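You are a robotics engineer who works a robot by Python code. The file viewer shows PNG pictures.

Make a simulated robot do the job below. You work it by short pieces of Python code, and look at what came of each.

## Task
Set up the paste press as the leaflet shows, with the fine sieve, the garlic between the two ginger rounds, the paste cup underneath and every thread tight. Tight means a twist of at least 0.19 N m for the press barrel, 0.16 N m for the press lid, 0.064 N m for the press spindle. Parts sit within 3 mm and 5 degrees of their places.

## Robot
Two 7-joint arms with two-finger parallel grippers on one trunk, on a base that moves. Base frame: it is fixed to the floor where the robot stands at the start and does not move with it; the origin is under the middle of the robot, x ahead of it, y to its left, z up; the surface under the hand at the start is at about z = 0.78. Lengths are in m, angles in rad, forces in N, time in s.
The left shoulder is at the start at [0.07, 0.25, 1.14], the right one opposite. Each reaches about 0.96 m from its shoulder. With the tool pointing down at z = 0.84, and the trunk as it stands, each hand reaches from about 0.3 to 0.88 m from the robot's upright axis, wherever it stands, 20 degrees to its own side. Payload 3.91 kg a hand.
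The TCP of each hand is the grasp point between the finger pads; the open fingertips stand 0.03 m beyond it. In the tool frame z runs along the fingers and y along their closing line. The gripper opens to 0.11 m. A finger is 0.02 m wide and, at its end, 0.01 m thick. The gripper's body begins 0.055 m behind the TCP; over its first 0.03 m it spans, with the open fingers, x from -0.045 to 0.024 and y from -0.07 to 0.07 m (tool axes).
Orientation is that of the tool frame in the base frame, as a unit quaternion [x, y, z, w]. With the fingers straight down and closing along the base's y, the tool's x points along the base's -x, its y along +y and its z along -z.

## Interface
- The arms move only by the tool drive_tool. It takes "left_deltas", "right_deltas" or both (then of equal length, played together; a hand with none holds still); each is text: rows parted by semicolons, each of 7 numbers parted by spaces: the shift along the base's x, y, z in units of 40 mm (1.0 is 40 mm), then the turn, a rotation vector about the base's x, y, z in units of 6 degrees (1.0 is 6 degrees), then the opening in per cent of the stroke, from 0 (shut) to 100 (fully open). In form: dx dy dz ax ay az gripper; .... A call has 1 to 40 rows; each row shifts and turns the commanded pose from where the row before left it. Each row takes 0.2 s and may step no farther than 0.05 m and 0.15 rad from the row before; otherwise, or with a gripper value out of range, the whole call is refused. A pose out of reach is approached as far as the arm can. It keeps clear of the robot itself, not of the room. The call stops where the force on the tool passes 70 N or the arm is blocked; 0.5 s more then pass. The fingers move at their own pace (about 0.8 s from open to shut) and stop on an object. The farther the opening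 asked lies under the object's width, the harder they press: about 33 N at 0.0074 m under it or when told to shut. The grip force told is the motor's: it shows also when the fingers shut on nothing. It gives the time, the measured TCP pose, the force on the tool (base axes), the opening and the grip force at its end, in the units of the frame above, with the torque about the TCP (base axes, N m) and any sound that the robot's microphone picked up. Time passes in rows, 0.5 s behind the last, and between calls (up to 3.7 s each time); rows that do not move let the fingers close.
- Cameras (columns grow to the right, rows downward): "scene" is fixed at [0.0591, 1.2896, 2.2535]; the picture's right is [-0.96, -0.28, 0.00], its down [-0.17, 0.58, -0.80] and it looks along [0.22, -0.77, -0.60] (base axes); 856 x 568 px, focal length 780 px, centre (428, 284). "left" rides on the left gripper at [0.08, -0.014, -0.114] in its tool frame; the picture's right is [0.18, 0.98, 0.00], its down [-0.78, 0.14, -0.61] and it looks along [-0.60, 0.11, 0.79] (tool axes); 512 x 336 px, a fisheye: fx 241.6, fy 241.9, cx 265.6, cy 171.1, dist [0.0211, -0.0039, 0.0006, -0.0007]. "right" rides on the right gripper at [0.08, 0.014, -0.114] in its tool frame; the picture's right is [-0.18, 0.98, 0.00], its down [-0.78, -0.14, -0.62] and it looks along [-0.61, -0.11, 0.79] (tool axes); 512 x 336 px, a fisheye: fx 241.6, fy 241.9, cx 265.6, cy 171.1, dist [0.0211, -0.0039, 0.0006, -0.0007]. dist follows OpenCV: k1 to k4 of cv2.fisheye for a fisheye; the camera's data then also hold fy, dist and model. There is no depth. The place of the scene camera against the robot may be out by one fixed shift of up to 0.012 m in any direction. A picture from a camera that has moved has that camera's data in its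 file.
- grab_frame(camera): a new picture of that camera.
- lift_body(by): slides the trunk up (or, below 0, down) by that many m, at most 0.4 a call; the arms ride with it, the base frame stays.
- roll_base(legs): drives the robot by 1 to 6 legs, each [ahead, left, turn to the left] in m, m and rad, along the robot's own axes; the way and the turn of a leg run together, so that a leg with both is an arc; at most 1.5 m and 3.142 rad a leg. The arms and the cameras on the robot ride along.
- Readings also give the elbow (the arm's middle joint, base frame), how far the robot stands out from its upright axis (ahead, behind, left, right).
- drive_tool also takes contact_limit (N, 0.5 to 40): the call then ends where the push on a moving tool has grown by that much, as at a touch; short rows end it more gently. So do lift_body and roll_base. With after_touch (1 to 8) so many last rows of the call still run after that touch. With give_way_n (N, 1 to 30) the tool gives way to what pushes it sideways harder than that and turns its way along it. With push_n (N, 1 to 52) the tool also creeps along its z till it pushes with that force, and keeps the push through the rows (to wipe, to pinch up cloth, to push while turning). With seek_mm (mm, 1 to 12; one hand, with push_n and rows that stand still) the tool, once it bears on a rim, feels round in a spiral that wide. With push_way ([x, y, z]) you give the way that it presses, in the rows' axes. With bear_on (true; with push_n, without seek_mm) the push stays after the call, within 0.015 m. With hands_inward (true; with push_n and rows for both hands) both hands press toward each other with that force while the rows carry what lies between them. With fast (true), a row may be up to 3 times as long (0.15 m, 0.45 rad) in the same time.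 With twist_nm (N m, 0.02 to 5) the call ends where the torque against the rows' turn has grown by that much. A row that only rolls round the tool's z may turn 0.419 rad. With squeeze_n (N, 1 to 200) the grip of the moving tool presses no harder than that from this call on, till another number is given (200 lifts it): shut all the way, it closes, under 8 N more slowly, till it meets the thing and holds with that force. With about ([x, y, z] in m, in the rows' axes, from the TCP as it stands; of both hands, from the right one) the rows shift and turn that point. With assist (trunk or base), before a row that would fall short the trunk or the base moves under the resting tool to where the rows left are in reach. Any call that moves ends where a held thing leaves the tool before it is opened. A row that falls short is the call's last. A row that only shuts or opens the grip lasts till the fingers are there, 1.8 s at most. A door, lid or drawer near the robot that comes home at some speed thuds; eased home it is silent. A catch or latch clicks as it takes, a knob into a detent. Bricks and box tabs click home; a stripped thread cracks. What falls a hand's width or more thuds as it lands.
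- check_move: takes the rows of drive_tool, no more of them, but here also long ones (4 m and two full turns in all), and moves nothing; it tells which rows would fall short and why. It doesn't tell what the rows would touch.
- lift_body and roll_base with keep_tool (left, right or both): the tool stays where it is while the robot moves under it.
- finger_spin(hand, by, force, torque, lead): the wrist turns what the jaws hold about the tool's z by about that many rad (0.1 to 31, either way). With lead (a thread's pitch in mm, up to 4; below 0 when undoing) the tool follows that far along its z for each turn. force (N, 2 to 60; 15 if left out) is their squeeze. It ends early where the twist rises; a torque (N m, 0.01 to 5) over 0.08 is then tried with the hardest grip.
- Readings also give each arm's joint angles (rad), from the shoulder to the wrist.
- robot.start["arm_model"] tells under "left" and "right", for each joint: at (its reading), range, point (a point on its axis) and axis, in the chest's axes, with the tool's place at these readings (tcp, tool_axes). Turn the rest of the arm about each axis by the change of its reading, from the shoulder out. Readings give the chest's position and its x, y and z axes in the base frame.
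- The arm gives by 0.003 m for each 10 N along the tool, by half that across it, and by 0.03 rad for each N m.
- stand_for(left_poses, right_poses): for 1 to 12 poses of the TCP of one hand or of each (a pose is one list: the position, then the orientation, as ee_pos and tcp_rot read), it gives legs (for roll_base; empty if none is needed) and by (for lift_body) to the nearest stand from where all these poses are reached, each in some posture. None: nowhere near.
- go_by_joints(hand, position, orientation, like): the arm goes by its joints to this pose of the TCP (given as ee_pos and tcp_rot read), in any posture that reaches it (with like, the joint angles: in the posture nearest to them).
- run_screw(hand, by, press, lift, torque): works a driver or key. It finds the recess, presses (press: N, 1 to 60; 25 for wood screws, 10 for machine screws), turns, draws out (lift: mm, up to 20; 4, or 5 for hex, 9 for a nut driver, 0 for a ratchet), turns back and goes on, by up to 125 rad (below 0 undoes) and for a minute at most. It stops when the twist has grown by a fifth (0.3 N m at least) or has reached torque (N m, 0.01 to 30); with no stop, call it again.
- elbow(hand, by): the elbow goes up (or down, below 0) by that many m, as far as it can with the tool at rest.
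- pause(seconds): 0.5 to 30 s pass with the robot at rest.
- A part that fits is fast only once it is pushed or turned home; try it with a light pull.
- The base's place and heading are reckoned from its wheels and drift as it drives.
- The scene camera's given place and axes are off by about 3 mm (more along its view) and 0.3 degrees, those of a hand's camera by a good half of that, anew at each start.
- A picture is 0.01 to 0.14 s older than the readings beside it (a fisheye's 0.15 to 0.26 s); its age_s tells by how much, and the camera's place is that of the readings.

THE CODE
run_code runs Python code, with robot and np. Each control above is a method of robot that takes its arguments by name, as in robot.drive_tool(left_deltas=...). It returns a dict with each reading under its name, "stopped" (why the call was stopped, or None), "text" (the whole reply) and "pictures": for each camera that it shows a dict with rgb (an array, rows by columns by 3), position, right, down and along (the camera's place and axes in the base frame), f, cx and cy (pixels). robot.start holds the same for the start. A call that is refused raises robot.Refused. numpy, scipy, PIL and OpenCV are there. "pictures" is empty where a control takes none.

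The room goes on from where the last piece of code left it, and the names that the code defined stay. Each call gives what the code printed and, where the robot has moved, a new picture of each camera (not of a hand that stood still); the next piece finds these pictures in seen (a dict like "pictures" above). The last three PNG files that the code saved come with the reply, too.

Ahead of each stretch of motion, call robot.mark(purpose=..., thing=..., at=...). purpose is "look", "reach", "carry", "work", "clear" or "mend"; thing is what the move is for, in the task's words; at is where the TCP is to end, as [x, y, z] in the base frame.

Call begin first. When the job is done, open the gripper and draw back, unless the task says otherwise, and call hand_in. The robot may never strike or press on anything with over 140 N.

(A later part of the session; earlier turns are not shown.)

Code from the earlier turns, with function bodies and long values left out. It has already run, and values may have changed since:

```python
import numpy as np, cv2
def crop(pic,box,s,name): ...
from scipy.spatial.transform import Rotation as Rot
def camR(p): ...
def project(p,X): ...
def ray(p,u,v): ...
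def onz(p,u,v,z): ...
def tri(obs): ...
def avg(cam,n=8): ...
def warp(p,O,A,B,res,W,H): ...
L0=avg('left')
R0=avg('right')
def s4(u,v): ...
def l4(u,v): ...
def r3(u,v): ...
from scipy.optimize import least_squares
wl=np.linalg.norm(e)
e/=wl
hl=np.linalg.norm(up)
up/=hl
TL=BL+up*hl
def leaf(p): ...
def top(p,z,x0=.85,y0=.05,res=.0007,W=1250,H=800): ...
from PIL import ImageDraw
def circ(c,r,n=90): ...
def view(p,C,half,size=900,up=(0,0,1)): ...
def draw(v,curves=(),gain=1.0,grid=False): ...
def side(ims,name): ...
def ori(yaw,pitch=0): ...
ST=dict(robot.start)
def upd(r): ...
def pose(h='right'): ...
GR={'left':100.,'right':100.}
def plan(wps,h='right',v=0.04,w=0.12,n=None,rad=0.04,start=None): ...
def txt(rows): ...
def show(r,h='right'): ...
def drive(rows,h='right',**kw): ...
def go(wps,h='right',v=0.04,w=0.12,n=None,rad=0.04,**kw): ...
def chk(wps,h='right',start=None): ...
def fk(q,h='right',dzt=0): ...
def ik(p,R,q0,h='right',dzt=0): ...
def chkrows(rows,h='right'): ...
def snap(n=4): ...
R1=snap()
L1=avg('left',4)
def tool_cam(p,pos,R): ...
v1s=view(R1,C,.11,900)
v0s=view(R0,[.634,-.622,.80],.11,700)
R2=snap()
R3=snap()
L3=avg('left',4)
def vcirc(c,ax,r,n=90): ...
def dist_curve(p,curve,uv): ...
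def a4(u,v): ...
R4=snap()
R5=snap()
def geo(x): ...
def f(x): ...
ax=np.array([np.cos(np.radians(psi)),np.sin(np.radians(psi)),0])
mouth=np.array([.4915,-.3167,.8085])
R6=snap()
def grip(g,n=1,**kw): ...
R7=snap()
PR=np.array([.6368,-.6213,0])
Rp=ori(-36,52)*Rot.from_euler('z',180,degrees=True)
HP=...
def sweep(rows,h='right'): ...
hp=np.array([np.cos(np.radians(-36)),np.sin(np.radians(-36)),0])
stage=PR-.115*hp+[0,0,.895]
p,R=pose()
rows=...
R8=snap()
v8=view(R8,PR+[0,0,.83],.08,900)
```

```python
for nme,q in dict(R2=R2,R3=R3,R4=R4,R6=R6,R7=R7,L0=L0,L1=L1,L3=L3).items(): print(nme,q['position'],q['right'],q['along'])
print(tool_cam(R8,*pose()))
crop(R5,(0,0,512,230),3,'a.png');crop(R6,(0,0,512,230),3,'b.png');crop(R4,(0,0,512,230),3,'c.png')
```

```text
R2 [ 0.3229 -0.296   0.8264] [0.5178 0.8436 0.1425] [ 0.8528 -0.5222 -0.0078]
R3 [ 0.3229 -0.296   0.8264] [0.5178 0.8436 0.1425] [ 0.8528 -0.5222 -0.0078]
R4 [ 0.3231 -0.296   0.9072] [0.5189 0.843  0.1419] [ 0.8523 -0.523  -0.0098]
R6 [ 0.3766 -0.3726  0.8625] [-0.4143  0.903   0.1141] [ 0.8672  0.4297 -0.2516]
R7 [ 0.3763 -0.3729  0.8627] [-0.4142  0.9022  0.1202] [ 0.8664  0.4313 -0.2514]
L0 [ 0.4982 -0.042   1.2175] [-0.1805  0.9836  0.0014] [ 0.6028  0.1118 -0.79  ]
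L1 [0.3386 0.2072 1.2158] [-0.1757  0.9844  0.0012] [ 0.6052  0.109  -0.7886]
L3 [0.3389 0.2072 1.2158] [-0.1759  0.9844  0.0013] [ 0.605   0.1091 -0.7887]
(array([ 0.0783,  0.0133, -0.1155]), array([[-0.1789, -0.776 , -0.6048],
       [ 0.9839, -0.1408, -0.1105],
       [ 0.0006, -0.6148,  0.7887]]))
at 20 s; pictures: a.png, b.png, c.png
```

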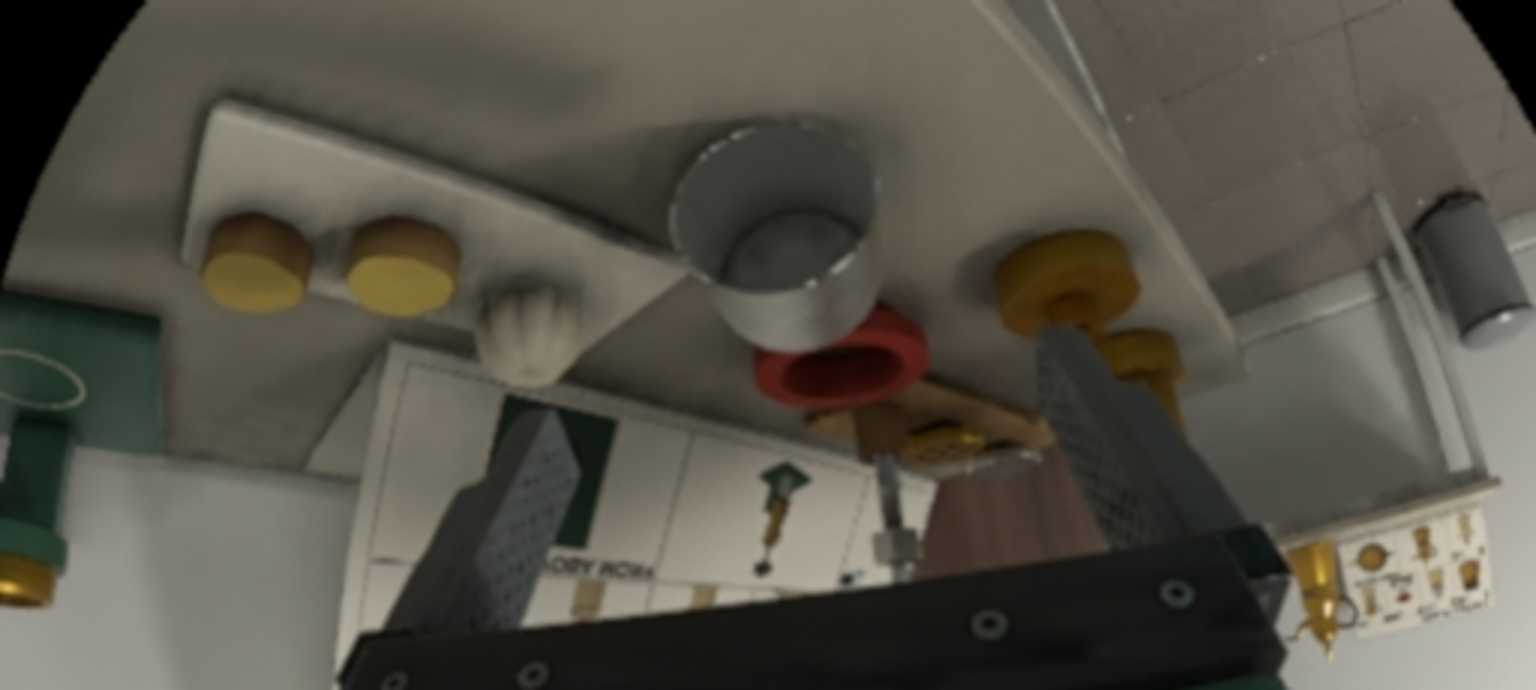

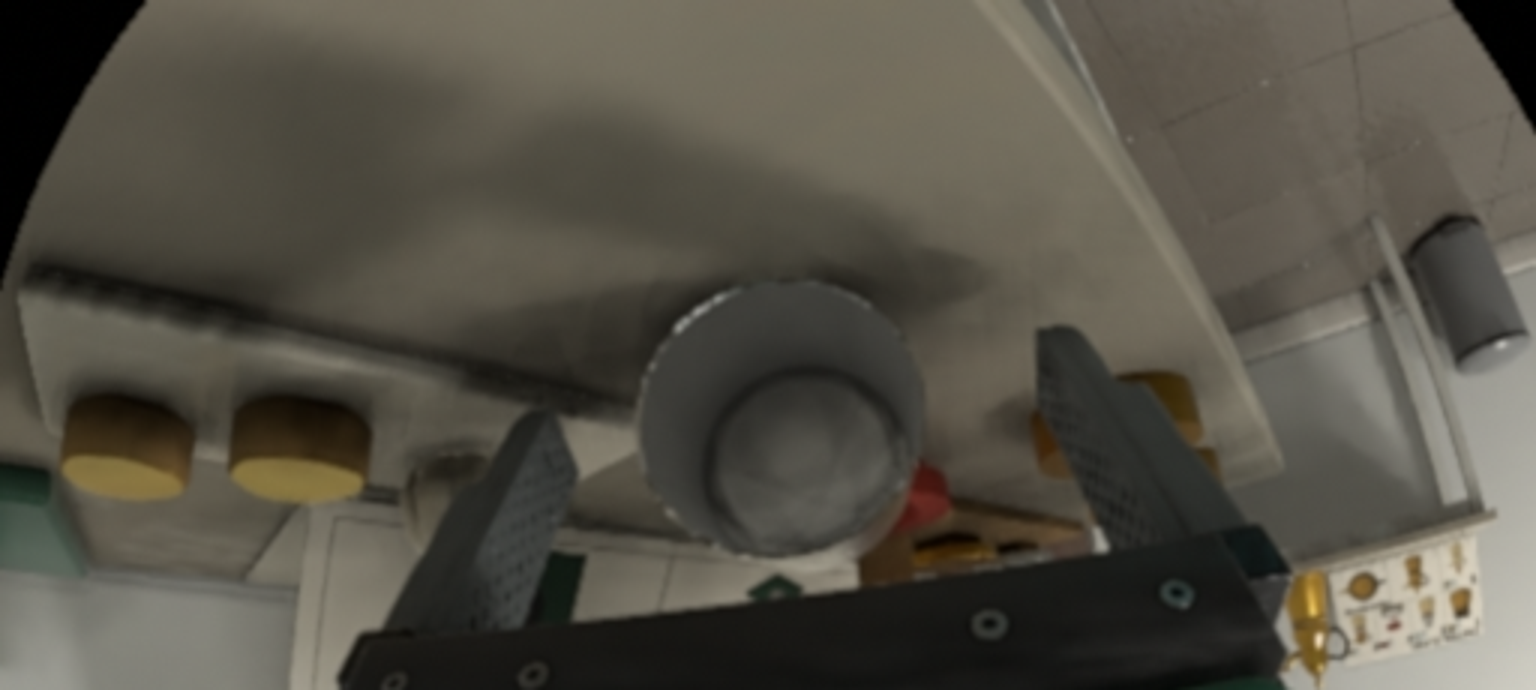

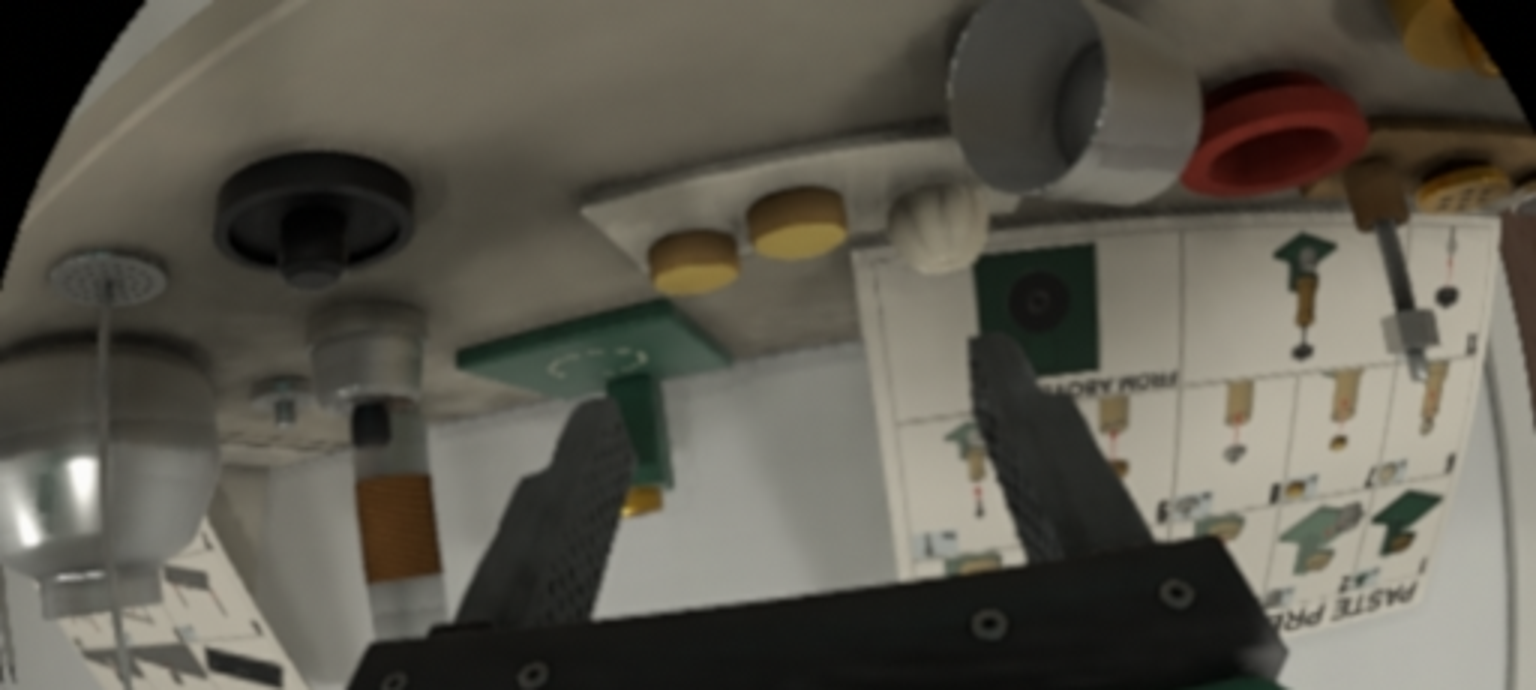

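```python
def t3(u,v): return (u/3-1/3,v/3-1/3)
VIEWS=dict(R0=R0,R1=R1,R3=R3,R4=R4,R5=R5,R6=R6,R8=R8)
# mask of gripper / border
def gmask(p,w):
    m=np.ones((336,512),np.uint8)
    yy,xx=np.mgrid[:336,:512]
    m[np.hypot(xx-265.6,yy-171.1)>275]=0
    poly=np.array([(85,336),(83,300),(103,245),(112,208),(125,205),(135,170),(165,132),(200,128),(215,150),(215,195),(315,185),(312,105),(362,103),(395,125),(412,172),(432,178),(436,222),(464,290),(460,336)])
    cv2.fillPoly(m,[poly],0); return m
GM=gmask(None,0)
lres=.0006;LW=int(wl/lres);LH=int(hl/lres)
def leafimg(p):
    g=dict(p);g['rgb']=p['rgb'].astype(np.float32).mean(2);a=warp(g,TL,e,-up,lres,LW,LH)
    g['rgb']=GM.astype(np.float32);m=warp(g,TL,e,-up,lres,LW,LH)>.99
    return a,m
def lpt(j,i): return TL+e*j*lres-up*i*lres
def quality(p,j,i):
    a=project(p,[lpt(j,i),lpt(j+10,i),lpt(j,i+10)]);return np.linalg.svd(np.stack([a[1]-a[0],a[2]-a[0]]))[1][1]/10
def leafmatch(views):
    LI={k:leafimg(p) for k,p in views.items()};OB={};H=32;Sr=16
    for i in range(H+Sr,LH-H-Sr,40):
        for j in range(H+Sr,LW-H-Sr,40):
            ok=[k for k in views if LI[k][1][i-H-4:i+H+4,j-H-4:j+H+4].all() and quality(views[k],j,i)>.12]
            if len(ok)<2: continue
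            ref=max(ok,key=lambda k:quality(views[k],j,i))
            T=cv2.GaussianBlur(LI[ref][0],(0,0),2)[i-H:i+H,j-H:j+H]
            gx,gy=np.gradient(T);ev=np.linalg.eigvalsh([[np.mean(gx*gx),np.mean(gx*gy)],[np.mean(gx*gy),np.mean(gy*gy)]])
            if ev[0]<1.0: continue
            o={ref:tuple(project(views[ref],lpt(j,i)))}
            for k in ok:
                if k==ref: continue
                I=cv2.GaussianBlur(LI[k][0],(0,0),1.2)[i-H-Sr:i+H+Sr,j-H-Sr:j+H+Sr]
                cc=cv2.matchTemplate(I,T,cv2.TM_CCOEFF_NORMED);b,a=np.unravel_index(cc.argmax(),cc.shape)
                if cc[b,a]<.92 or min(a,b)==0 or max(a,b)==2*Sr: continue
                da=.5*(cc[b,a-1]-cc[b,a+1])/(cc[b,a-1]-2*cc[b,a]+cc[b,a+1]);db=.5*(cc[b-1,a]-cc[b+1,a])/(cc[b-1,a]-2*cc[b,a]+cc[b+1,a])
                o[k]=tuple(project(views[k],lpt(j+a+da-Sr,i+b+db-Sr)))
            if len(o)>1: OB['leaf%d_%d'%(i,j)]=o
    return OB
LO=leafmatch(VIEWS);print(len(LO),{k:sum(k in o for o in LO.values()) for k in VIEWS})
MO={
'ginger1':dict(R0=r3(698,404),R1=t3(737,379),R4=t3(694,277),R5=t3(255,281),R6=t3(124,477)),
'ginger2':dict(R1=t3(838,341),R4=t3(797,241),R5=t3(401,286),R6=t3(297,480)),
'clothC':dict(R0=r3(685,311),R1=t3(633,298),R4=t3(583,210),R5=t3(218,108),R6=t3(22,292)),
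'leafBR':dict(R0=r3(750,474),R1=t3(886,367),R4=t3(851,251),R5=t3(392,343),R8=t3(462,620)),
'plateFR':dict(R0=r3(418,441),R4=t3(458,365),R8=t3(1022,328)),
'plateBL':dict(R1=t3(763,493),R4=t3(732,364),R5=t3(160,452),R8=t3(593,176)),
'mark':dict(R0=tuple(project(R0,onz(v0s,350,366,.79))),R1=tuple(project(R1,onz(v1s,433,598,.79))),R4=t3(598,364),R8=tuple(project(R8,onz(v8,425,550,.79)))),
'stub':dict(R0=r3(247,378),R1=t3(321,504),R4=t3(286,422),R8=t3(1328,308)),
'pknob':dict(R0=r3(428,370),R1=t3(405,525),R4=t3(372,441),R8=t3(1175,495)),
'foot':dict(R5=t3(306,468),R6=t3(245,580),R8=t3(424,243)),
}
MT=np.array([.0797,.0145,-.1142])
az=np.arctan2(.0145,.0797);tl=np.radians(38)
MR=np.array([[-.1789,-.7757,-.6052],[.9839,-.1410,-.1102],[0.0,-.6152,.7884]]);u_,s_,vt_=np.linalg.svd(MR);MR=u_@vt_
def camtcp(p):
    R=camR(p)@MR.T; return p['position']-R@MT,Rot.from_matrix(R)
def fix(p,he,dv=None):
    q=dict(p);t,R=camtcp(p);R=R.as_matrix()
    if dv is not None: t=t+dv[:3];R=Rot.from_rotvec(dv[3:]).as_matrix()@R
    Rc_=R@Rot.from_rotvec(he[3:6]).as_matrix()@MR
    q['position']=t+R@(MT+he[:3]);q['right'],q['down'],q['along']=Rc_.T;return q
def toolview(p,he):
    q=dict(p);Rc_=Rot.from_rotvec(he[3:6]).as_matrix()@MR;q['position']=MT+he[:3];q['right'],q['down'],q['along']=Rc_.T;return q
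SCR=np.array([t3(*q) for q in [(394,683),(533,675),(989,624),(1177,593)]])
def ba(views,MO,LO,sp=.0003,sr=.001,screws=True):
    ks=list(views);ALL={**MO,**LO};names=list(ALL)
    X0=np.array([tri([(views[k],*uv) for k,uv in ALL[nm].items()])[0] if nm in MO else lpt(int(nm.split('_')[1]),int(nm[4:].split('_')[0])) for nm in names])
    idx={k:[i for i,nm in enumerate(names) if k in ALL[nm]] for k in ks};UV={k:np.array([ALL[names[i]][k] for i in idx[k]]).reshape(-1,2) for k in ks}
    W={k:np.array([1/.5 if names[i] in MO else 1/.35 for i in idx[k]])[:,None] for k in ks}
    nl=len(MO)
    def f(x):
        he=x[:6];sc=x[6:10];pl=x[10:13];dv=x[13:13+6*len(ks)].reshape(-1,6);X=x[13+6*len(ks):].reshape(-1,3);out=[he[:3]/.002,he[3:]/.004,(dv[:,:3]/sp).ravel(),(dv[:,3:]/sr).ravel()]
        for a,k in enumerate(ks):
            if idx[k]: out.append(((project(fix(views[k],he,dv[a]),X[idx[k]])-UV[k])*W[k]).ravel())
        Y=X[nl:]-TL;out.append((Y@np.cross(e,up)-pl[0]-pl[1]*(Y@e)-pl[2]*(Y@up))/.0003)
        SP=np.array([[sc[0],y,sc[1]] for y in(-sc[2],-sc[3],sc[3],sc[2])])
        out.append((project(toolview(R0,he),SP)-SCR).ravel()/(.3 if screws else 30));out.append([(sc[0]-.024)/.002])
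        return np.concatenate(out)
    x0=np.r_[np.zeros(6),.024,-.06,.05,.03,0,0,0,np.zeros(6*len(ks)),X0.ravel()]
    o=least_squares(f,x0,loss='soft_l1',x_scale=.001,max_nfev=40)
    J=o.jac;sd=np.sqrt(np.diag(np.linalg.pinv(J.T@J)))
    he=o.x[:6];print('he mm',he[:3]*1e3,'deg',np.degrees(he[3:]),'sd',sd[:3]*1e3,np.degrees(sd[3:6]),'screws',o.x[6:10],'rms',np.sqrt(np.mean(o.fun**2)))
    dv=o.x[13:13+6*len(ks)].reshape(-1,6);X=o.x[13+6*len(ks):].reshape(-1,3)
    for a,k in enumerate(ks): print(k,np.round(dv[a,:3]*1e3,2),np.round(np.degrees(dv[a,3:]),2))
    for i,nm in enumerate(MO): print(nm,X[i],{k:np.round(project(fix(views[k],he,dv[ks.index(k)]),X[i])-uv,1).tolist() for k,uv in MO[nm].items()})
    print('screw res',o.fun[-9:-1]*.3)
    return he,dict(zip(names,X)),dict(zip(ks,dv))
HE,XP,DV=ba(VIEWS,MO,LO)
```

```text
37 {'R0': 0, 'R1': 37, 'R3': 25, 'R4': 37, 'R5': 2, 'R6': 0, 'R8': 2}
he mm [-0.1317  1.4376 -3.3086] deg [ 0.0262 -0.2536 -0.0611] sd [0.6863 0.5848 0.8271] [0.0708 0.1167 0.091 ] screws [ 0.0216 -0.0661  0.0476  0.0261] rms 0.8632604622154922
R0 [-0.    0.04  0.03] [-0.    0.    0.02]
R1 [ 0.37 -0.03 -0.91] [-0.01  0.13 -0.03]
R3 [ 0.02 -0.02  0.23] [ 0.01 -0.04 -0.  ]
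R4 [-0.14  0.21  0.3 ] [-0.01 -0.04  0.04]
R5 [-0.36 -1.05  0.07] [-0.02 -0.   -0.01]
R6 [ 0.04  0.17 -0.11] [0.01 0.01 0.02]
R8 [ 0.08 -0.02 -0.11] [ 0.01 -0.   -0.05]
ginger1 [ 0.5535 -0.4687  0.8049] {'R0': [0.7, 0.0], 'R1': [0.2, -0.0], 'R4': [0.6, 0.4], 'R5': [-0.4, -0.1], 'R6': [-0.2, -0.3]}
ginger2 [ 0.5534 -0.4182  0.8058] {'R1': [-0.1, 0.3], 'R4': [0.4, 0.3], 'R5': [-0.3, -0.8], 'R6': [0.2, -0.0]}
clothC [ 0.4937 -0.4716  0.7877] {'R0': [0.2, -0.5], 'R1': [0.5, -0.2], 'R4': [-0.4, -0.5], 'R5': [-0.9, 0.3], 'R6': [0.1, 0.1]}
leafBR [ 0.6259 -0.4297  0.7878] {'R0': [-0.6, -0.9], 'R1': [-0.1, 0.2], 'R4': [0.0, 0.4], 'R5': [0.3, -0.4], 'R8': [-0.3, -0.1]}
plateFR [ 0.5591 -0.6585  0.7917] {'R0': [-0.5, 0.7], 'R4': [-0.1, 0.0], 'R8': [-0.1, 0.3]}
plateBL [ 0.7446 -0.5897  0.7926] {'R1': [0.6, 0.0], 'R4': [0.1, -0.1], 'R5': [-0.8, 0.0], 'R8': [0.0, 0.1]}
mark [ 0.6379 -0.618   0.7954] {'R0': [1.2, 0.1], 'R1': [0.2, 0.2], 'R4': [-0.1, -0.3], 'R8': [0.4, -0.1]}
stub [ 0.4805 -0.7514  0.8063] {'R0': [-0.4, -0.1], 'R1': [-0.1, 0.3], 'R4': [-0.3, 0.2], 'R8': [-1.3, 0.1]}
pknob [ 0.483  -0.6279  0.8438] {'R0': [0.2, 0.6], 'R1': [0.4, -1.3], 'R4': [-0.3, 0.3], 'R8': [0.2, 0.0]}
foot [ 0.8    -0.51    0.7834] {'R5': [-0.8, 0.1], 'R6': [0.4, -0.1], 'R8': [-0.0, 0.1]}
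screw res [-0.2421  0.3277  0.149   0.0374  0.0943 -0.0996 -0.1957 -0.1306]
at 20 s; pictures: none, as the robot has not moved
```

```python
from scipy.ndimage import map_coordinates, gaussian_filter1d
def edges(p,curve,kind,half=3.,ch=None,sel=None,thr=2.):
    """kind: +1 brighter outward, -1 darker outward, 0 any, 'ridge'"""
    g=p['rgb'].astype(float)@(np.array(ch) if ch is not None else np.ones(3)/3)
    q=project(p,curve);cen=q.mean(0);t=np.gradient(q,axis=0);nn=np.stack([t[:,1],-t[:,0]],1);nn/=np.linalg.norm(nn,axis=1)[:,None]
    if ((q-cen)*nn).sum()<0: nn=-nn
    s=np.arange(-half-1.5,half+1.51,.1);out=[]
    for i in range(len(q)):
        if sel is not None and not sel(i,q[i]): continue
        P_=q[i]+s[:,None]*nn[i];pr=map_coordinates(g,[P_[:,1],P_[:,0]],order=3,mode='nearest')
        if kind=='ridge': d=-gaussian_filter1d(pr,6,order=2)*100
        else:
            d=gaussian_filter1d(pr,4,order=1)*10; d=np.abs(d) if kind==0 else d*kind
        d=d[15:-15];j=d.argmax()
        if 0<j<len(d)-1 and d[j]>thr: out.append(P_[15+j])
    return np.array(out).reshape(-1,2)
def dots(p,v,im,uv,col='red'):
    d=ImageDraw.Draw(im)
    for u in uv:
        q=project(v,p['position']+ray(p,*u)*.2);d.ellipse([q[0]-2,q[1]-2,q[0]+2,q[1]+2],outline=col)
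    return im
F={k:fix(p,HE) for k,p in VIEWS.items()}
# cup radius from the lying views
x=np.array([.4915,-.3167,.810,.576,-.035,.0288])
for it in range(3):
    c,a=geo(x);E={k:edges(F[k],vcirc(c,a,x[5]),'ridge',3,thr=4) for k in('R4','R5','R6')}
    o=least_squares(lambda x:np.concatenate([dist_curve(F[k],vcirc(*geo(x),x[5]),E[k]) for k in E]),x,loss='cauchy',f_scale=.5);x=o.x
print('lying',x,np.degrees(x[3:5]),np.median(np.abs(o.fun)))
rc=x[5];c,a=geo(x);t6,R6t=camtcp(R6);print('rim in tool R6',R6t.inv().apply(c-t6),R6t.inv().apply(a))
T8=toolview(R8,HE)
ct=R6t.inv().apply(c-t6);at=R6t.inv().apply(a)
for it in range(3):
    Ec=edges(T8,vcirc(ct,at,rc),'ridge',4,thr=4)
    o=least_squares(lambda y:dist_curve(T8,vcirc(y,at,rc),Ec),ct,loss='cauchy',f_scale=.5);ct=o.x
print('rim in tool',ct,np.median(np.abs(o.fun)))
t8,R8t=camtcp(R8);print(t8,R8t.apply(ct),R8t.apply(at))
v=view(F['R8'],t8+R8t.apply(ct),.04,700)
im1=dots(F['R8'],v,draw(v,[vcirc(t8+R8t.apply(ct),R8t.apply(at),rc),vcirc(t8+R8t.apply(ct+.044*at),R8t.apply(at),.025)],1.4),Ec,'yellow')
# seat
y=np.array([.6385,-.618,.892,.030])
v8c=view(F['R8'],[.638,-.618,.84],.07,900)
im2=draw(v8c,[circ(y[:3],y[3]),circ([y[0],y[1],.793],.0305)],1.4)
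side([im1,im2],'a.png')
```

```text
lying [ 0.4928 -0.3152  0.8103  0.5649 -0.0336  0.029 ] [32.3687 -1.9275] 0.5926133535168704
rim in tool R6 [ 0.01   -0.0005  0.006 ] [-0.7685 -0.0081  0.6398]
rim in tool [0.0104 0.0002 0.0091] 0.19727129161470913
[ 0.5447 -0.5521  0.8945] [ 0.0109 -0.0081  0.0026] [ 0.0279 -0.0113 -0.9995]
at 20 s; pictures: a.png
```

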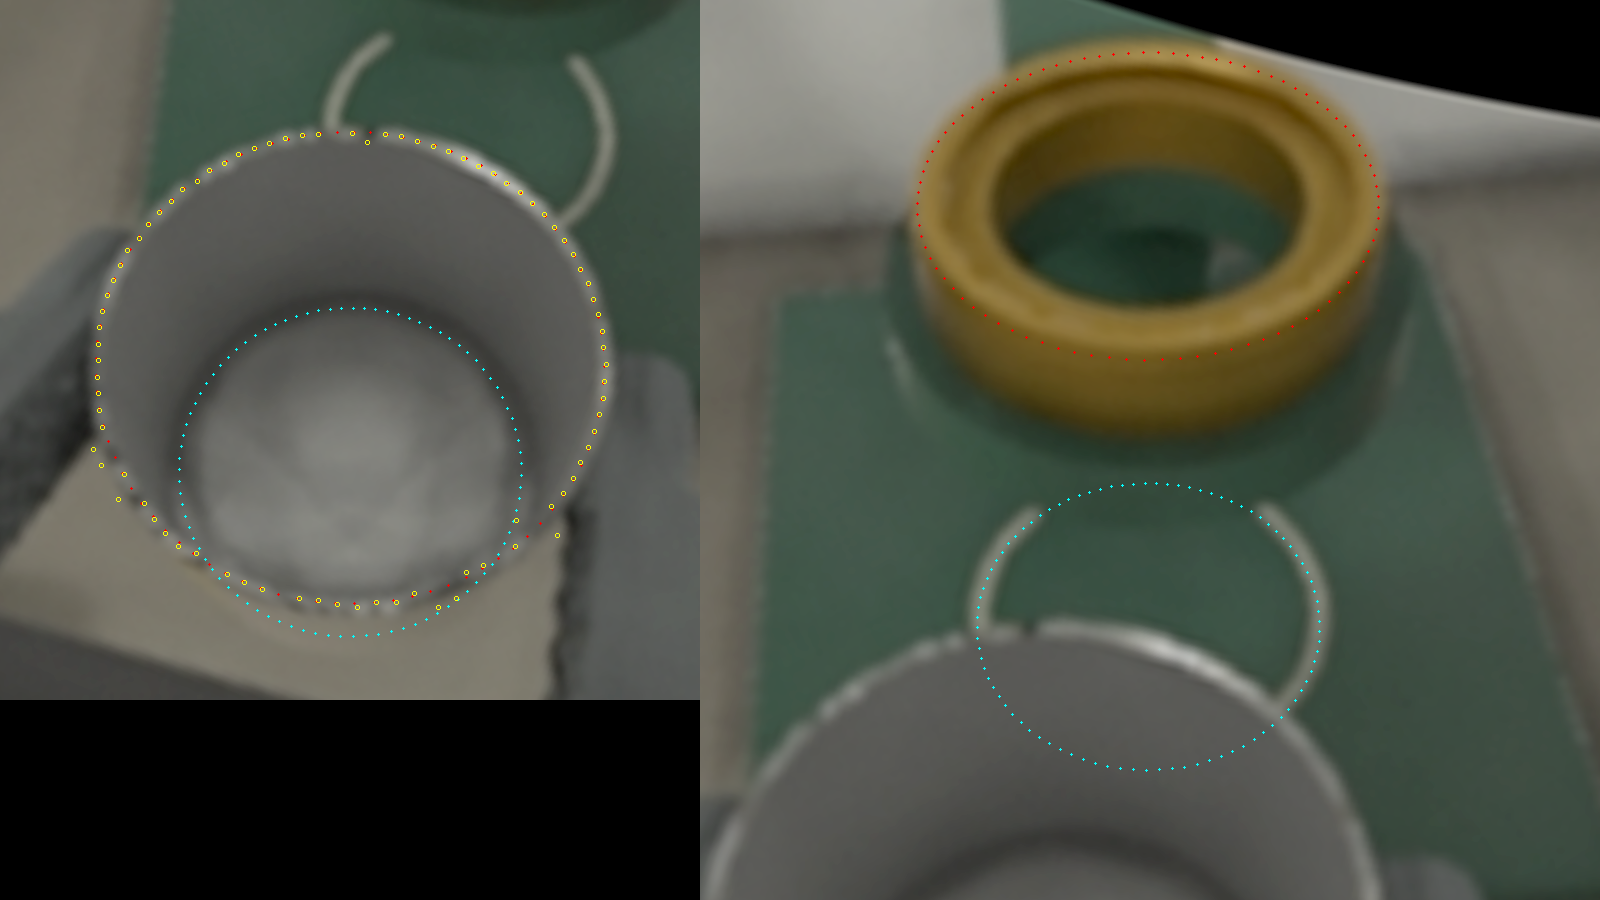

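```python
PR=np.array([.6385,-.618,0])
def sync(p=None):
    """low-noise TCP from the hand camera's pose"""
    p=p or robot.grab_frame(camera='right')['pictures']['right']
    t,R=camtcp(p);ST['right_ee_pos']=t.tolist();ST['right_tcp_rot']=R.as_quat().tolist();return t,R
t,R=sync(R8)
a_=R.apply(at);corr=Rot.from_rotvec(np.cross(a_,[0,0,-1])*.8);Rp2=corr*R
off=Rp2.apply(ct);print(off)
def tcp_for(front,z): return np.r_[(PR-front*hp-off)[:2],z]
rows=plan([(tcp_for(.078,.848),Rp2,0),(tcp_for(.04,.843),Rp2,0)],v=.016,rad=.02)
r=drive(rows)
R9=snap();t,R=sync(R9);print(t,tcp_for(.04,.843))
F9=fix(R9,HE);v9=view(F9,[.625,-.61,.85],.07,1000)
draw(v9,[circ(PR+[0,0,.893],.031),circ(PR+[0,0,.793],.031),vcirc(t+R.apply(ct),R.apply(at),rc)],1.4).save('a.png')
```

```text
[ 0.011  -0.0081  0.0022]
t 21.9 stop: None | pos [ 0.5957 -0.5883  0.8433] yaw 144.6 z [ 0.6292 -0.4534 -0.6313] F [0.1, 0.1, 0.1] T [0.01, 0.02, -0.04] w 0.0568 gf 15.7 q [0.604, 1.262, -1.07, 1.7, 0.243, -0.937, -1.569]
  > right joints allow a turn about the tool's z of: [6.283, -1.571]
[ 0.595  -0.5888  0.8418] [ 0.5952 -0.5864  0.843 ]
at 22 s; pictures: scene, right, a.png
```

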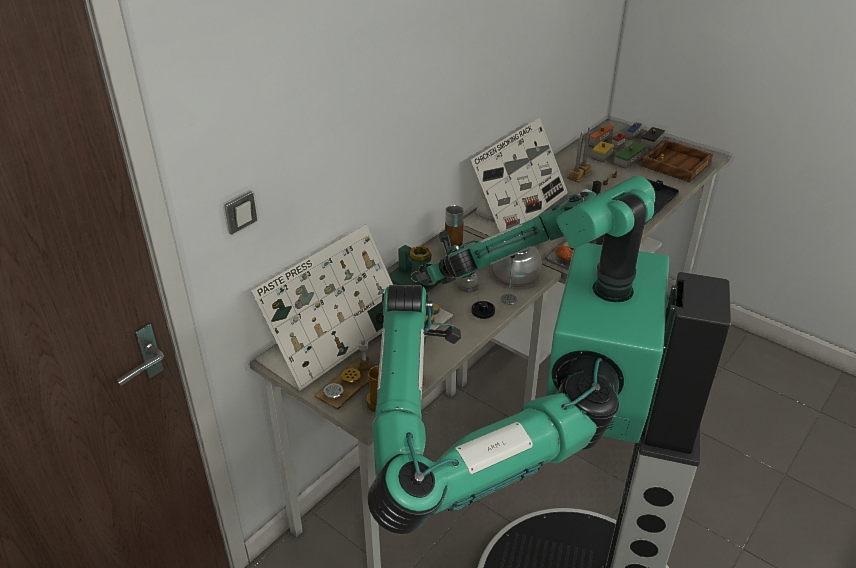

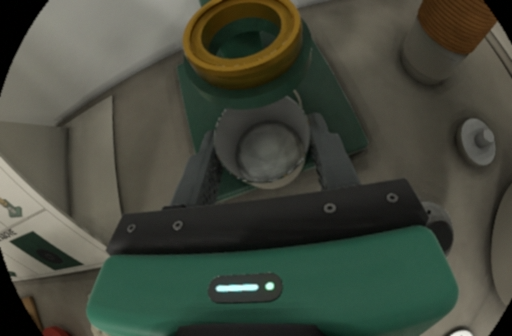

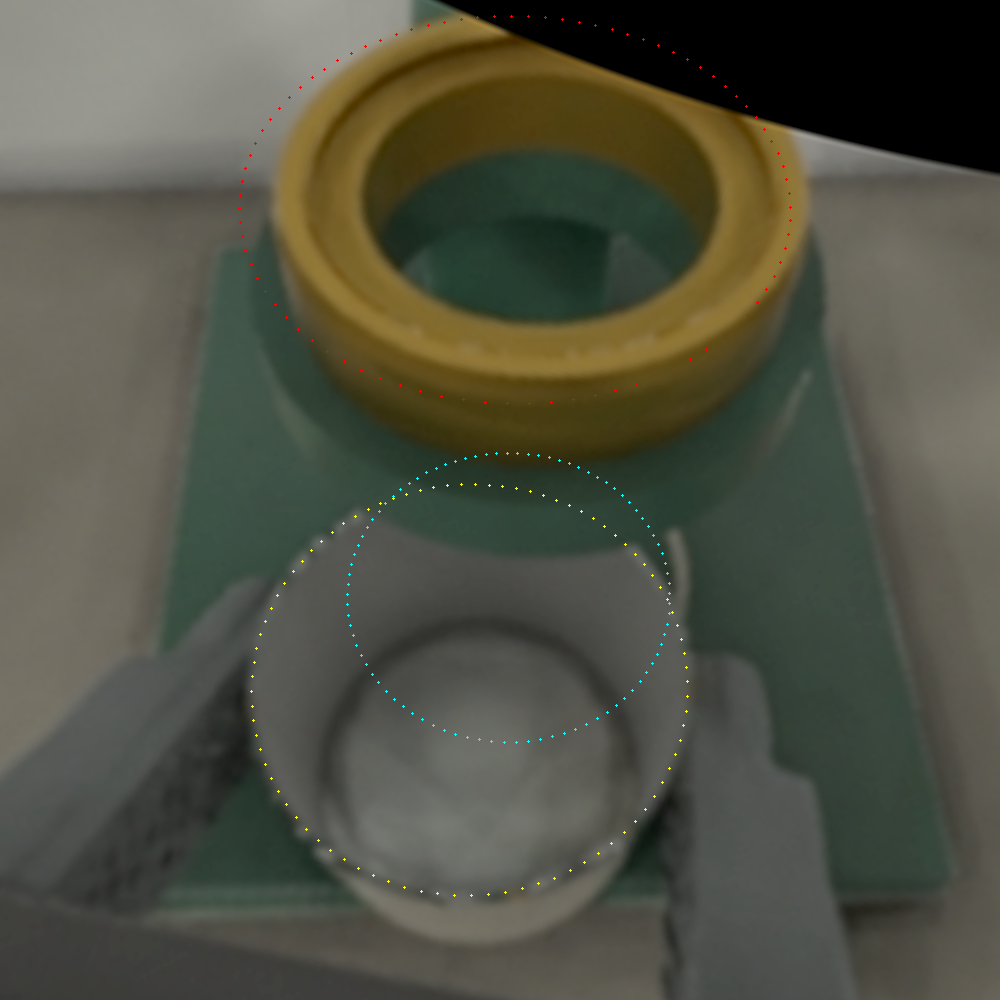

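```python
VIEWS['R9']=R9
def camrays(p,uv):
    return np.array([camR(p).T@ray(p,*u) for u in uv])
def cres(pos,Rc,rays,C,r):
    d=rays@Rc.T;X=pos+d*((C[2]-pos[2])/d[:,2])[:,None];rad=X-C;rho=np.linalg.norm(rad,axis=1);u=rad/rho[:,None]
    P_=C+u*r;D=P_-pos;L=np.linalg.norm(D,axis=1);tg=np.stack([-u[:,1],u[:,0],0*rho],1);nrm=np.cross(tg,D);nrm/=np.linalg.norm(nrm,axis=1)[:,None]
    return (d*nrm).sum(1)*241.6
def fitc(p,x,kind,free=(0,1,2),half=3,ch=None,sel=None,thr=2,n=90):
    x=np.array(x,float);free=list(free)
    for it in range(3):
        E=edges(p,circ(x[:3],x[3],n),kind,half if it==0 else min(half,2),ch,sel,thr);ry=camrays(p,E)
        def f(y):
            z=x.copy();z[free]=y;return cres(p['position'],camR(p),ry,z[:3],z[3])
        o=least_squares(f,x[free],loss='cauchy',f_scale=.3,x_scale=.001);x[free]=o.x
    good=np.abs(o.fun)<.6
    return x,E[good]
inimg=lambda i,q:2<q[1]<333 and 2<q[0]<509
F8=fix(R8,HE);F9=fix(R9,HE)
CE={}
ims=[]
for k,Fk,vv,c0 in(('R8',F8,v8c,[.6388,-.618]),('R9',F9,v9,[.6375,-.621])):
    xb,Eb=fitc(Fk,c0+[.891,.0205],1,(0,1,3),4,ch=(1,0,0),sel=inimg)
    xo,Eo=fitc(Fk,[xb[0],xb[1],.894,.0305],-1,(0,1,3),3,ch=(1,0,-1),sel=inimg)
    print(k,xb,len(Eb),xo,len(Eo))
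    CE[(k,'bore')]=Eb;CE[(k,'outer')]=Eo
    im=draw(vv,[],1.4);dots(Fk,vv,im,Eb,'red');dots(Fk,vv,im,Eo,'cyan');ims.append(im)
def bright(p):
    g=p['rgb'].astype(float)
    return lambda i,q: inimg(i,q)
for k in('R0','R1','R4','R5','R8'):
    Fk=fix(VIEWS[k],HE);xm,Em=fitc(Fk,[.638,-.619,.794,.031],'ridge',(0,1),2,ch=(1,0,0),sel=inimg,thr=10);print(k,xm,len(Em));CE[(k,'mark')]=Em
    if k=='R8': dots(Fk,v8c,ims[0],Em,'yellow')
side(ims,'a.png')
crop(R9,(0,0,512,336),3,'b.png')
```

```text
R8 [ 0.6385 -0.618   0.891   0.0206] 90 [ 0.6381 -0.6177  0.894   0.0302] 79
R9 [ 0.6387 -0.6213  0.891   0.0207] 89 [ 0.6384 -0.6212  0.894   0.0298] 58
R0 [ 0.6409 -0.6199  0.794   0.031 ] 55
R1 [ 0.6456 -0.6261  0.794   0.031 ] 55
R4 [ 0.6402 -0.6239  0.794   0.031 ] 43
R5 [ 0.6431 -0.6215  0.794   0.031 ] 54
R8 [ 0.6402 -0.6182  0.794   0.031 ] 23
at 22 s; pictures: a.png, b.png
```

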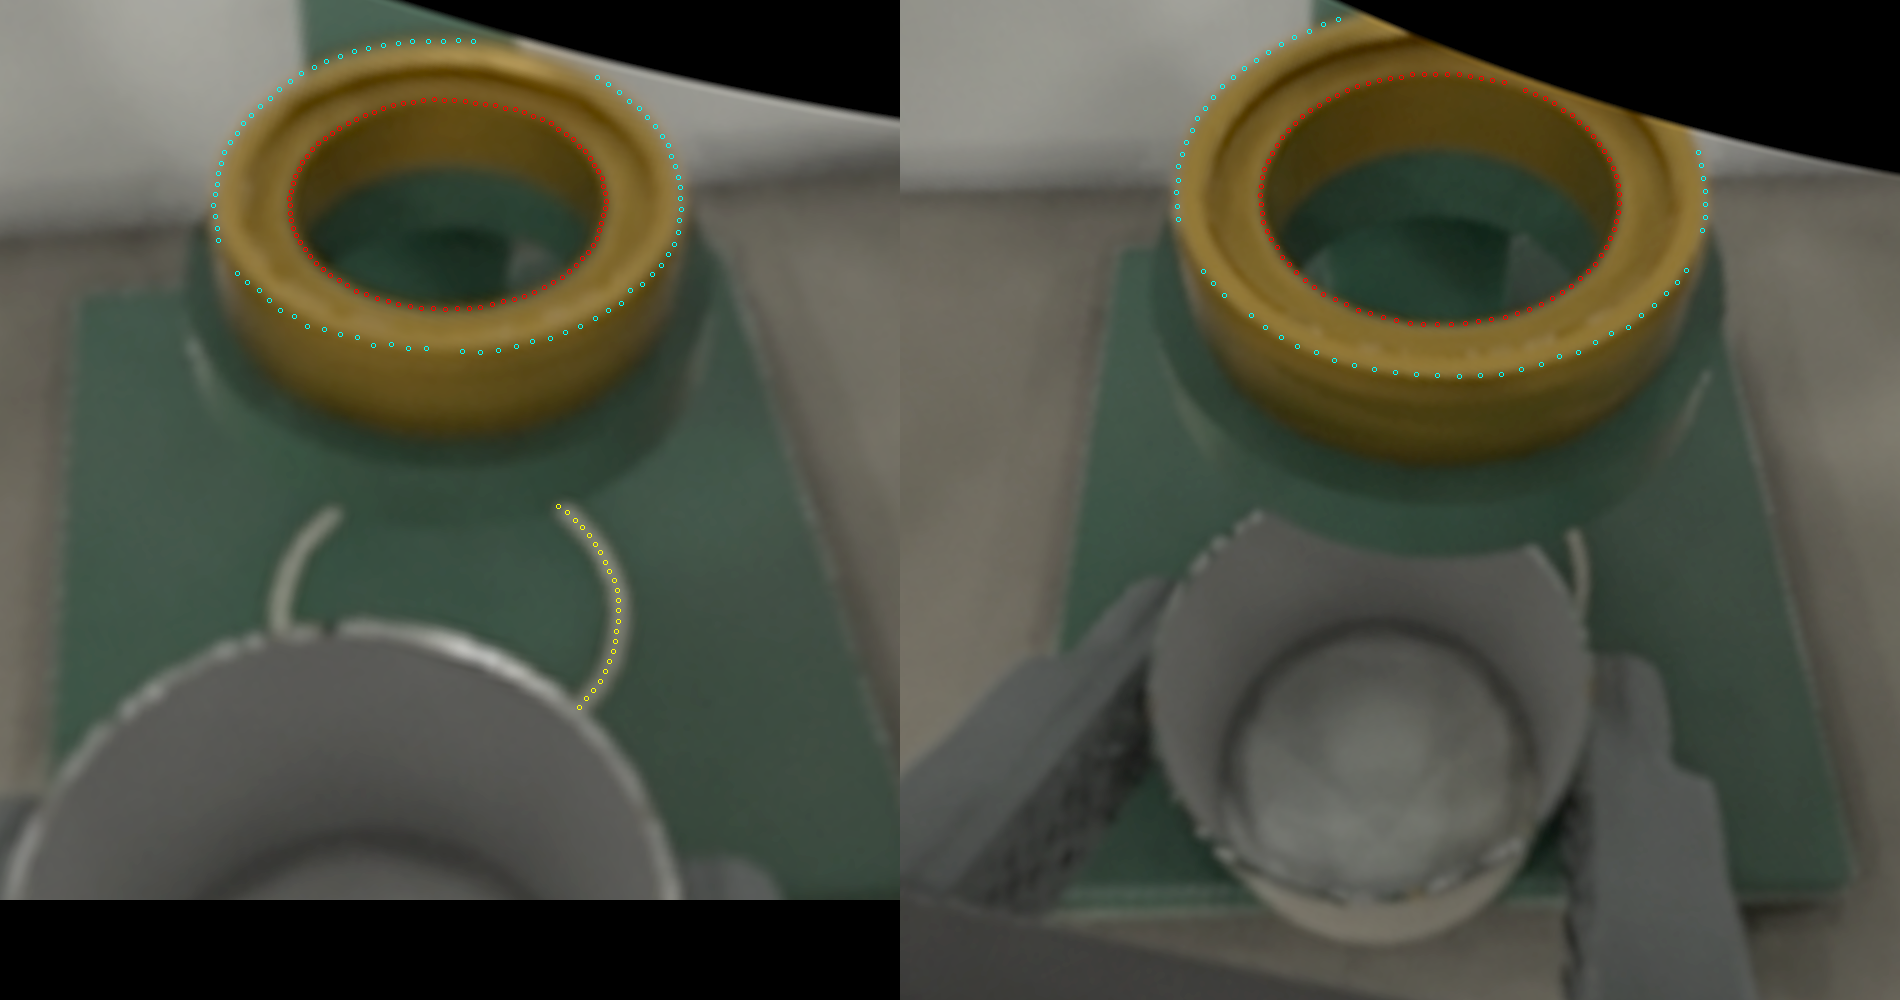

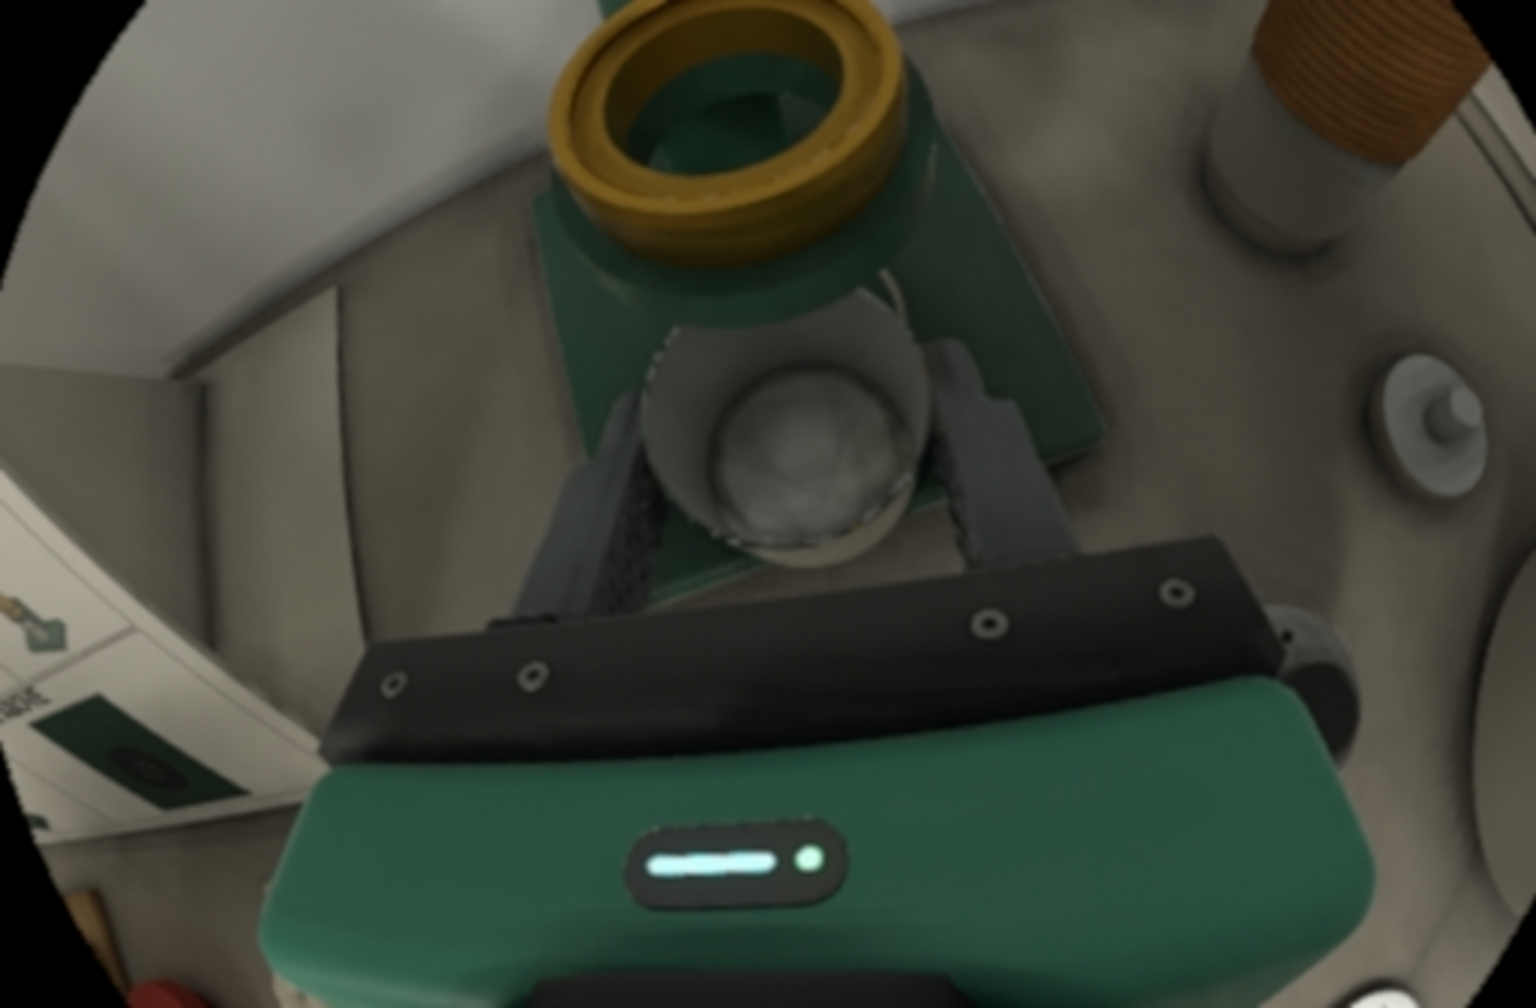

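```python
for k in('R0','R1','R4','R5','R8'):
    Fk=fix(VIEWS[k],HE);xm,Em=fitc(Fk,[.639,-.619,.7945,.032],'ridge',(0,1,3),2,ch=(1,0,0),sel=inimg,thr=10);print(k,xm,len(Em));CE[(k,'mark')]=Em
MO.pop('mark',None)
MO['plateBL']['R9']=t3(533,205);MO['plateFR']['R9']=t3(1103,428);MO['stub']['R9']=t3(1463,408);MO['foot']['R9']=t3(337,289)
# circles: name -> (axis name, z, r)
AX={'press':[.639,-.619]}
CI={'bore':['press',.891,.0206],'outer':['press',.894,.030],'mark':['press',.794,.032]}
def ba2(views,MO,LO,CE,sp=.0008,sr=.002,pri=None,quiet=False):
    ks=list(views);ALL={**MO,**LO};names=list(ALL);axs=list(AX);cs=list(CI)
    X0=np.array([tri([(fix(views[k],HE),*uv) for k,uv in ALL[nm].items()])[0] if nm in MO else lpt(int(nm.split('_')[1]),int(nm[4:].split('_')[0])) for nm in names])
    idx={k:[i for i,nm in enumerate(names) if k in ALL[nm]] for k in ks};UV={k:np.array([ALL[names[i]][k] for i in idx[k]]).reshape(-1,2) for k in ks}
    W={k:np.array([1/.5 if names[i] in MO else 1/.5 for i in idx[k]])[:,None] for k in ks}
    RY={kk:camrays(views[kk[0]],E) for kk,E in CE.items() if len(E)}
    nl=len(MO);n0=13;n1=n0+6*len(ks);n2=n1+2*len(axs);n3=n2+2*len(cs)
    def f(x):
        he=x[:6];sc=x[6:10];pl=x[10:13];dv=x[n0:n1].reshape(-1,6);A=x[n1:n2].reshape(-1,2);Cc=x[n2:n3].reshape(-1,2);X=x[n3:].reshape(-1,3)
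        out=[he[:3]/.002,he[3:]/.004,(dv[:,:3]/sp).ravel(),(dv[:,3:]/sr).ravel()]
        for a,k in enumerate(ks):
            q=fix(views[k],he,dv[a]);Rq=np.stack([q['right'],q['down'],q['along']],1)
            if idx[k]: out.append(((project(q,X[idx[k]])-UV[k])*W[k]).ravel())
            for (kk,cn),ry in RY.items():
                if kk==k:
                    j=cs.index(cn);out.append(cres(q['position'],Rq,ry,np.r_[A[axs.index(CI[cn][0])],Cc[j,0]],Cc[j,1])/(.2*np.sqrt(max(1,len(ry)/8))))
        Y=X[nl:]-TL;out.append((Y@np.cross(e,up)-pl[0]-pl[1]*(Y@e)-pl[2]*(Y@up))/.0003)
        out.append((Cc-np.array([CI[c][1:] for c in cs])).ravel()/.02)
        SP=np.array([[sc[0],y,sc[1]] for y in(-sc[2],-sc[3],sc[3],sc[2])])
        out.append((project(toolview(R0,he),SP)-SCR).ravel()/.3);out.append([(sc[0]-.024)/.003])
        return np.concatenate(out)
    x0=np.r_[HE,.022,-.066,.0476,.026,0,0,0,np.zeros(6*len(ks)),np.array([AX[a] for a in axs]).ravel(),np.array([CI[c][1:] for c in cs]).ravel(),X0.ravel()]
    o=least_squares(f,x0,loss='soft_l1',f_scale=2,x_scale=.001,max_nfev=25)
    J=o.jac;sd=np.sqrt(np.diag(np.linalg.pinv(J.T@J)))
    he=o.x[:6];print('he mm',he[:3]*1e3,'deg',np.degrees(he[3:]),'sd',sd[:3]*1e3,np.degrees(sd[3:6]),'rms',np.sqrt(np.mean(o.fun**2)))
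    dv=o.x[n0:n1].reshape(-1,6);X=o.x[n3:].reshape(-1,3)
    for a,k in enumerate(ks): print(k,np.round(dv[a,:3]*1e3,2),np.round(np.degrees(dv[a,3:]),2))
    for i,a in enumerate(axs): AX[a]=o.x[n1+2*i:n1+2*i+2];print(a,AX[a],sd[n1+2*i:n1+2*i+2]*1e3)
    for i,c in enumerate(cs): CI[c][1:]=o.x[n2+2*i:n2+2*i+2].tolist();print(c,np.array(CI[c][1:]),sd[n2+2*i:n2+2*i+2]*1e3)
    if not quiet:
      for i,nm in enumerate(MO): print(nm,X[i],{k:np.round(project(fix(views[k],he,dv[ks.index(k)]),X[i])-uv,1).tolist() for k,uv in MO[nm].items()})
    return he,dict(zip(names,X)),dict(zip(ks,dv))
HE,XP,DV=ba2(VIEWS,MO,LO,CE)
T9=toolview(R9,HE)
for rr in(.028,.0285,.029):
    o=least_squares(lambda y:dist_curve(T9,vcirc(y,at,rr),Ec),ct,loss='cauchy',f_scale=.5)
    t,R=camtcp(R9);t=t+DV['R9'][:3];R=Rot.from_rotvec(DV['R9'][3:])*R
    print(rr,o.x,t+R.apply(o.x),np.r_[AX['press'],0]-(t+R.apply(o.x)))
```

```text
R0 [ 0.6397 -0.6204  0.7945  0.0299] 78
R1 [ 0.6436 -0.6245  0.7945  0.0299] 60
R4 [ 0.6392 -0.6208  0.7945  0.0292] 58
R5 [ 0.6426 -0.6198  0.7945  0.03  ] 56
R8 [ 0.6395 -0.6188  0.7945  0.0301] 37
he mm [-0.0244  1.6394 -3.6089] deg [ 0.1141 -0.2652 -0.015 ] sd [0.6767 0.569  1.068 ] [0.0682 0.0922 0.0797] rms 0.4843054020087089
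R0 [0.06 0.18 0.24] [-0.02  0.03  0.13]
R1 [ 0.5   0.13 -0.86] [-0.03  0.05 -0.  ]
R3 [0.06 0.1  0.32] [-0.01 -0.03  0.03]
R4 [-0.1   0.66  0.68] [-0.09 -0.07  0.05]
R5 [-0.81 -1.31  0.39] [ 0.02  0.02 -0.06]
R6 [ 0.16  0.2  -0.24] [0.02 0.03 0.04]
R8 [ 0.46 -2.17 -0.49] [ 0.1  -0.   -0.14]
R9 [-0.39  1.51 -0.1 ] [ 0.02 -0.08 -0.06]
press [ 0.6388 -0.6202] [0.954  0.9166]
bore [0.8905 0.0208] [0.9146 0.1157]
outer [0.8933 0.0302] [0.9105 0.1623]
mark [0.7961 0.0297] [1.0361 0.1283]
ginger1 [ 0.5536 -0.4693  0.8049] {'R0': [0.4, 0.1], 'R1': [-0.1, -0.1], 'R4': [0.3, 0.1], 'R5': [-0.0, 0.1], 'R6': [-0.3, -0.2]}
ginger2 [ 0.5547 -0.419   0.8055] {'R1': [-0.2, 0.3], 'R4': [0.3, 0.1], 'R5': [-0.1, -0.3], 'R6': [0.1, -0.0]}
clothC [ 0.4936 -0.472   0.7878] {'R0': [0.2, -0.5], 'R1': [0.3, -0.4], 'R4': [-0.6, -0.8], 'R5': [-0.4, 0.7], 'R6': [0.1, 0.2]}
leafBR [ 0.627  -0.4306  0.7875] {'R0': [-1.0, -0.5], 'R1': [-0.3, 0.1], 'R4': [-0.2, 0.1], 'R5': [0.5, -0.2], 'R8': [-0.7, -0.1]}
plateFR [ 0.5591 -0.6604  0.7924] {'R0': [-1.3, 0.8], 'R4': [-0.4, 0.1], 'R8': [0.3, -0.1], 'R9': [-0.7, 0.5]}
plateBL [ 0.7448 -0.591   0.7928] {'R1': [0.3, -0.1], 'R4': [-0.2, -0.3], 'R5': [-0.5, 0.2], 'R8': [-0.4, 0.2], 'R9': [0.1, -0.1]}
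stub [ 0.4801 -0.7518  0.8074] {'R0': [-0.5, -0.2], 'R1': [-0.1, 0.6], 'R4': [-0.2, 0.2], 'R8': [-0.7, 0.3], 'R9': [-0.0, -0.1]}
pknob [ 0.4832 -0.6289  0.8447] {'R0': [-0.3, 0.9], 'R1': [0.4, -0.8], 'R4': [-0.1, 0.4], 'R8': [0.2, 0.3]}
foot [ 0.8007 -0.5113  0.7833] {'R5': [-0.6, 0.1], 'R6': [0.2, -0.2], 'R8': [-0.3, 0.3], 'R9': [0.1, -0.2]}
0.028 [0.0128 0.0007 0.0046] [ 0.6036 -0.5946  0.8488] [ 0.0352 -0.0256 -0.8488]
0.0285 [0.0116 0.0004 0.0067] [ 0.6045 -0.5949  0.8464] [ 0.0342 -0.0253 -0.8464]
0.029 [0.0104 0.0001 0.0089] [ 0.6054 -0.5952  0.8441] [ 0.0333 -0.0249 -0.8441]
at 22 s; pictures: none, as the robot has not moved
```

```python
def lin(d,n,g=None,rot=(0,0,0),h='right'):
    g=GR[h] if g is None else g
    return np.array([np.r_[np.array(d)/n/.04,np.array(rot)/n/6,g]]*n)
rows=np.r_[lin([.0343*.92,-.0253*.92,-.002],8),lin([.0343*.08,-.0253*.08,-.002],2),lin([0,0,-.012],10)]
r=drive(rows,contact_limit=2.5)
R10=snap();t,R=camtcp(R10);print(t)
F10=fix(R10,HE);PR=np.r_[AX['press'],0];v10=view(F10,PR+[0,0,.85],.06,1000)
ct=np.array([.0116,.0004,.0067])
draw(v10,[circ(PR+[0,0,.8933],.0302),circ(PR+[0,0,.8905],.0208),circ(PR+[0,0,.796],.0297),vcirc(t+R.apply(ct),R.apply(at),.0285)],1.5).save('a.png')
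```

```text
t 25.5 stop: stopped in row 15 (right hand): the force on the tool changed by as much as was asked; the commanded pose now lies on the row's line, as far along as the tool got | pos [ 0.6296 -0.6135  0.8355] yaw 144.5 z [ 0.6274 -0.4538 -0.6328] F [0.5, -0.4, 1.1] T [-0.02, -0.05, -0.03] w 0.0568 gf 16.1 q [0.651, 1.197, -1.065, 1.541, 0.284, -0.859, -1.662]
  > right joints allow a turn about the tool's z of: [6.283, -1.571]
  > stopped in row 15 (right hand): the force on the tool changed by as much as was asked; the commanded pose now lies on the row's line, as far along as the tool got
[ 0.6294 -0.614   0.8329]
at 25 s; pictures: scene, right, a.png
```

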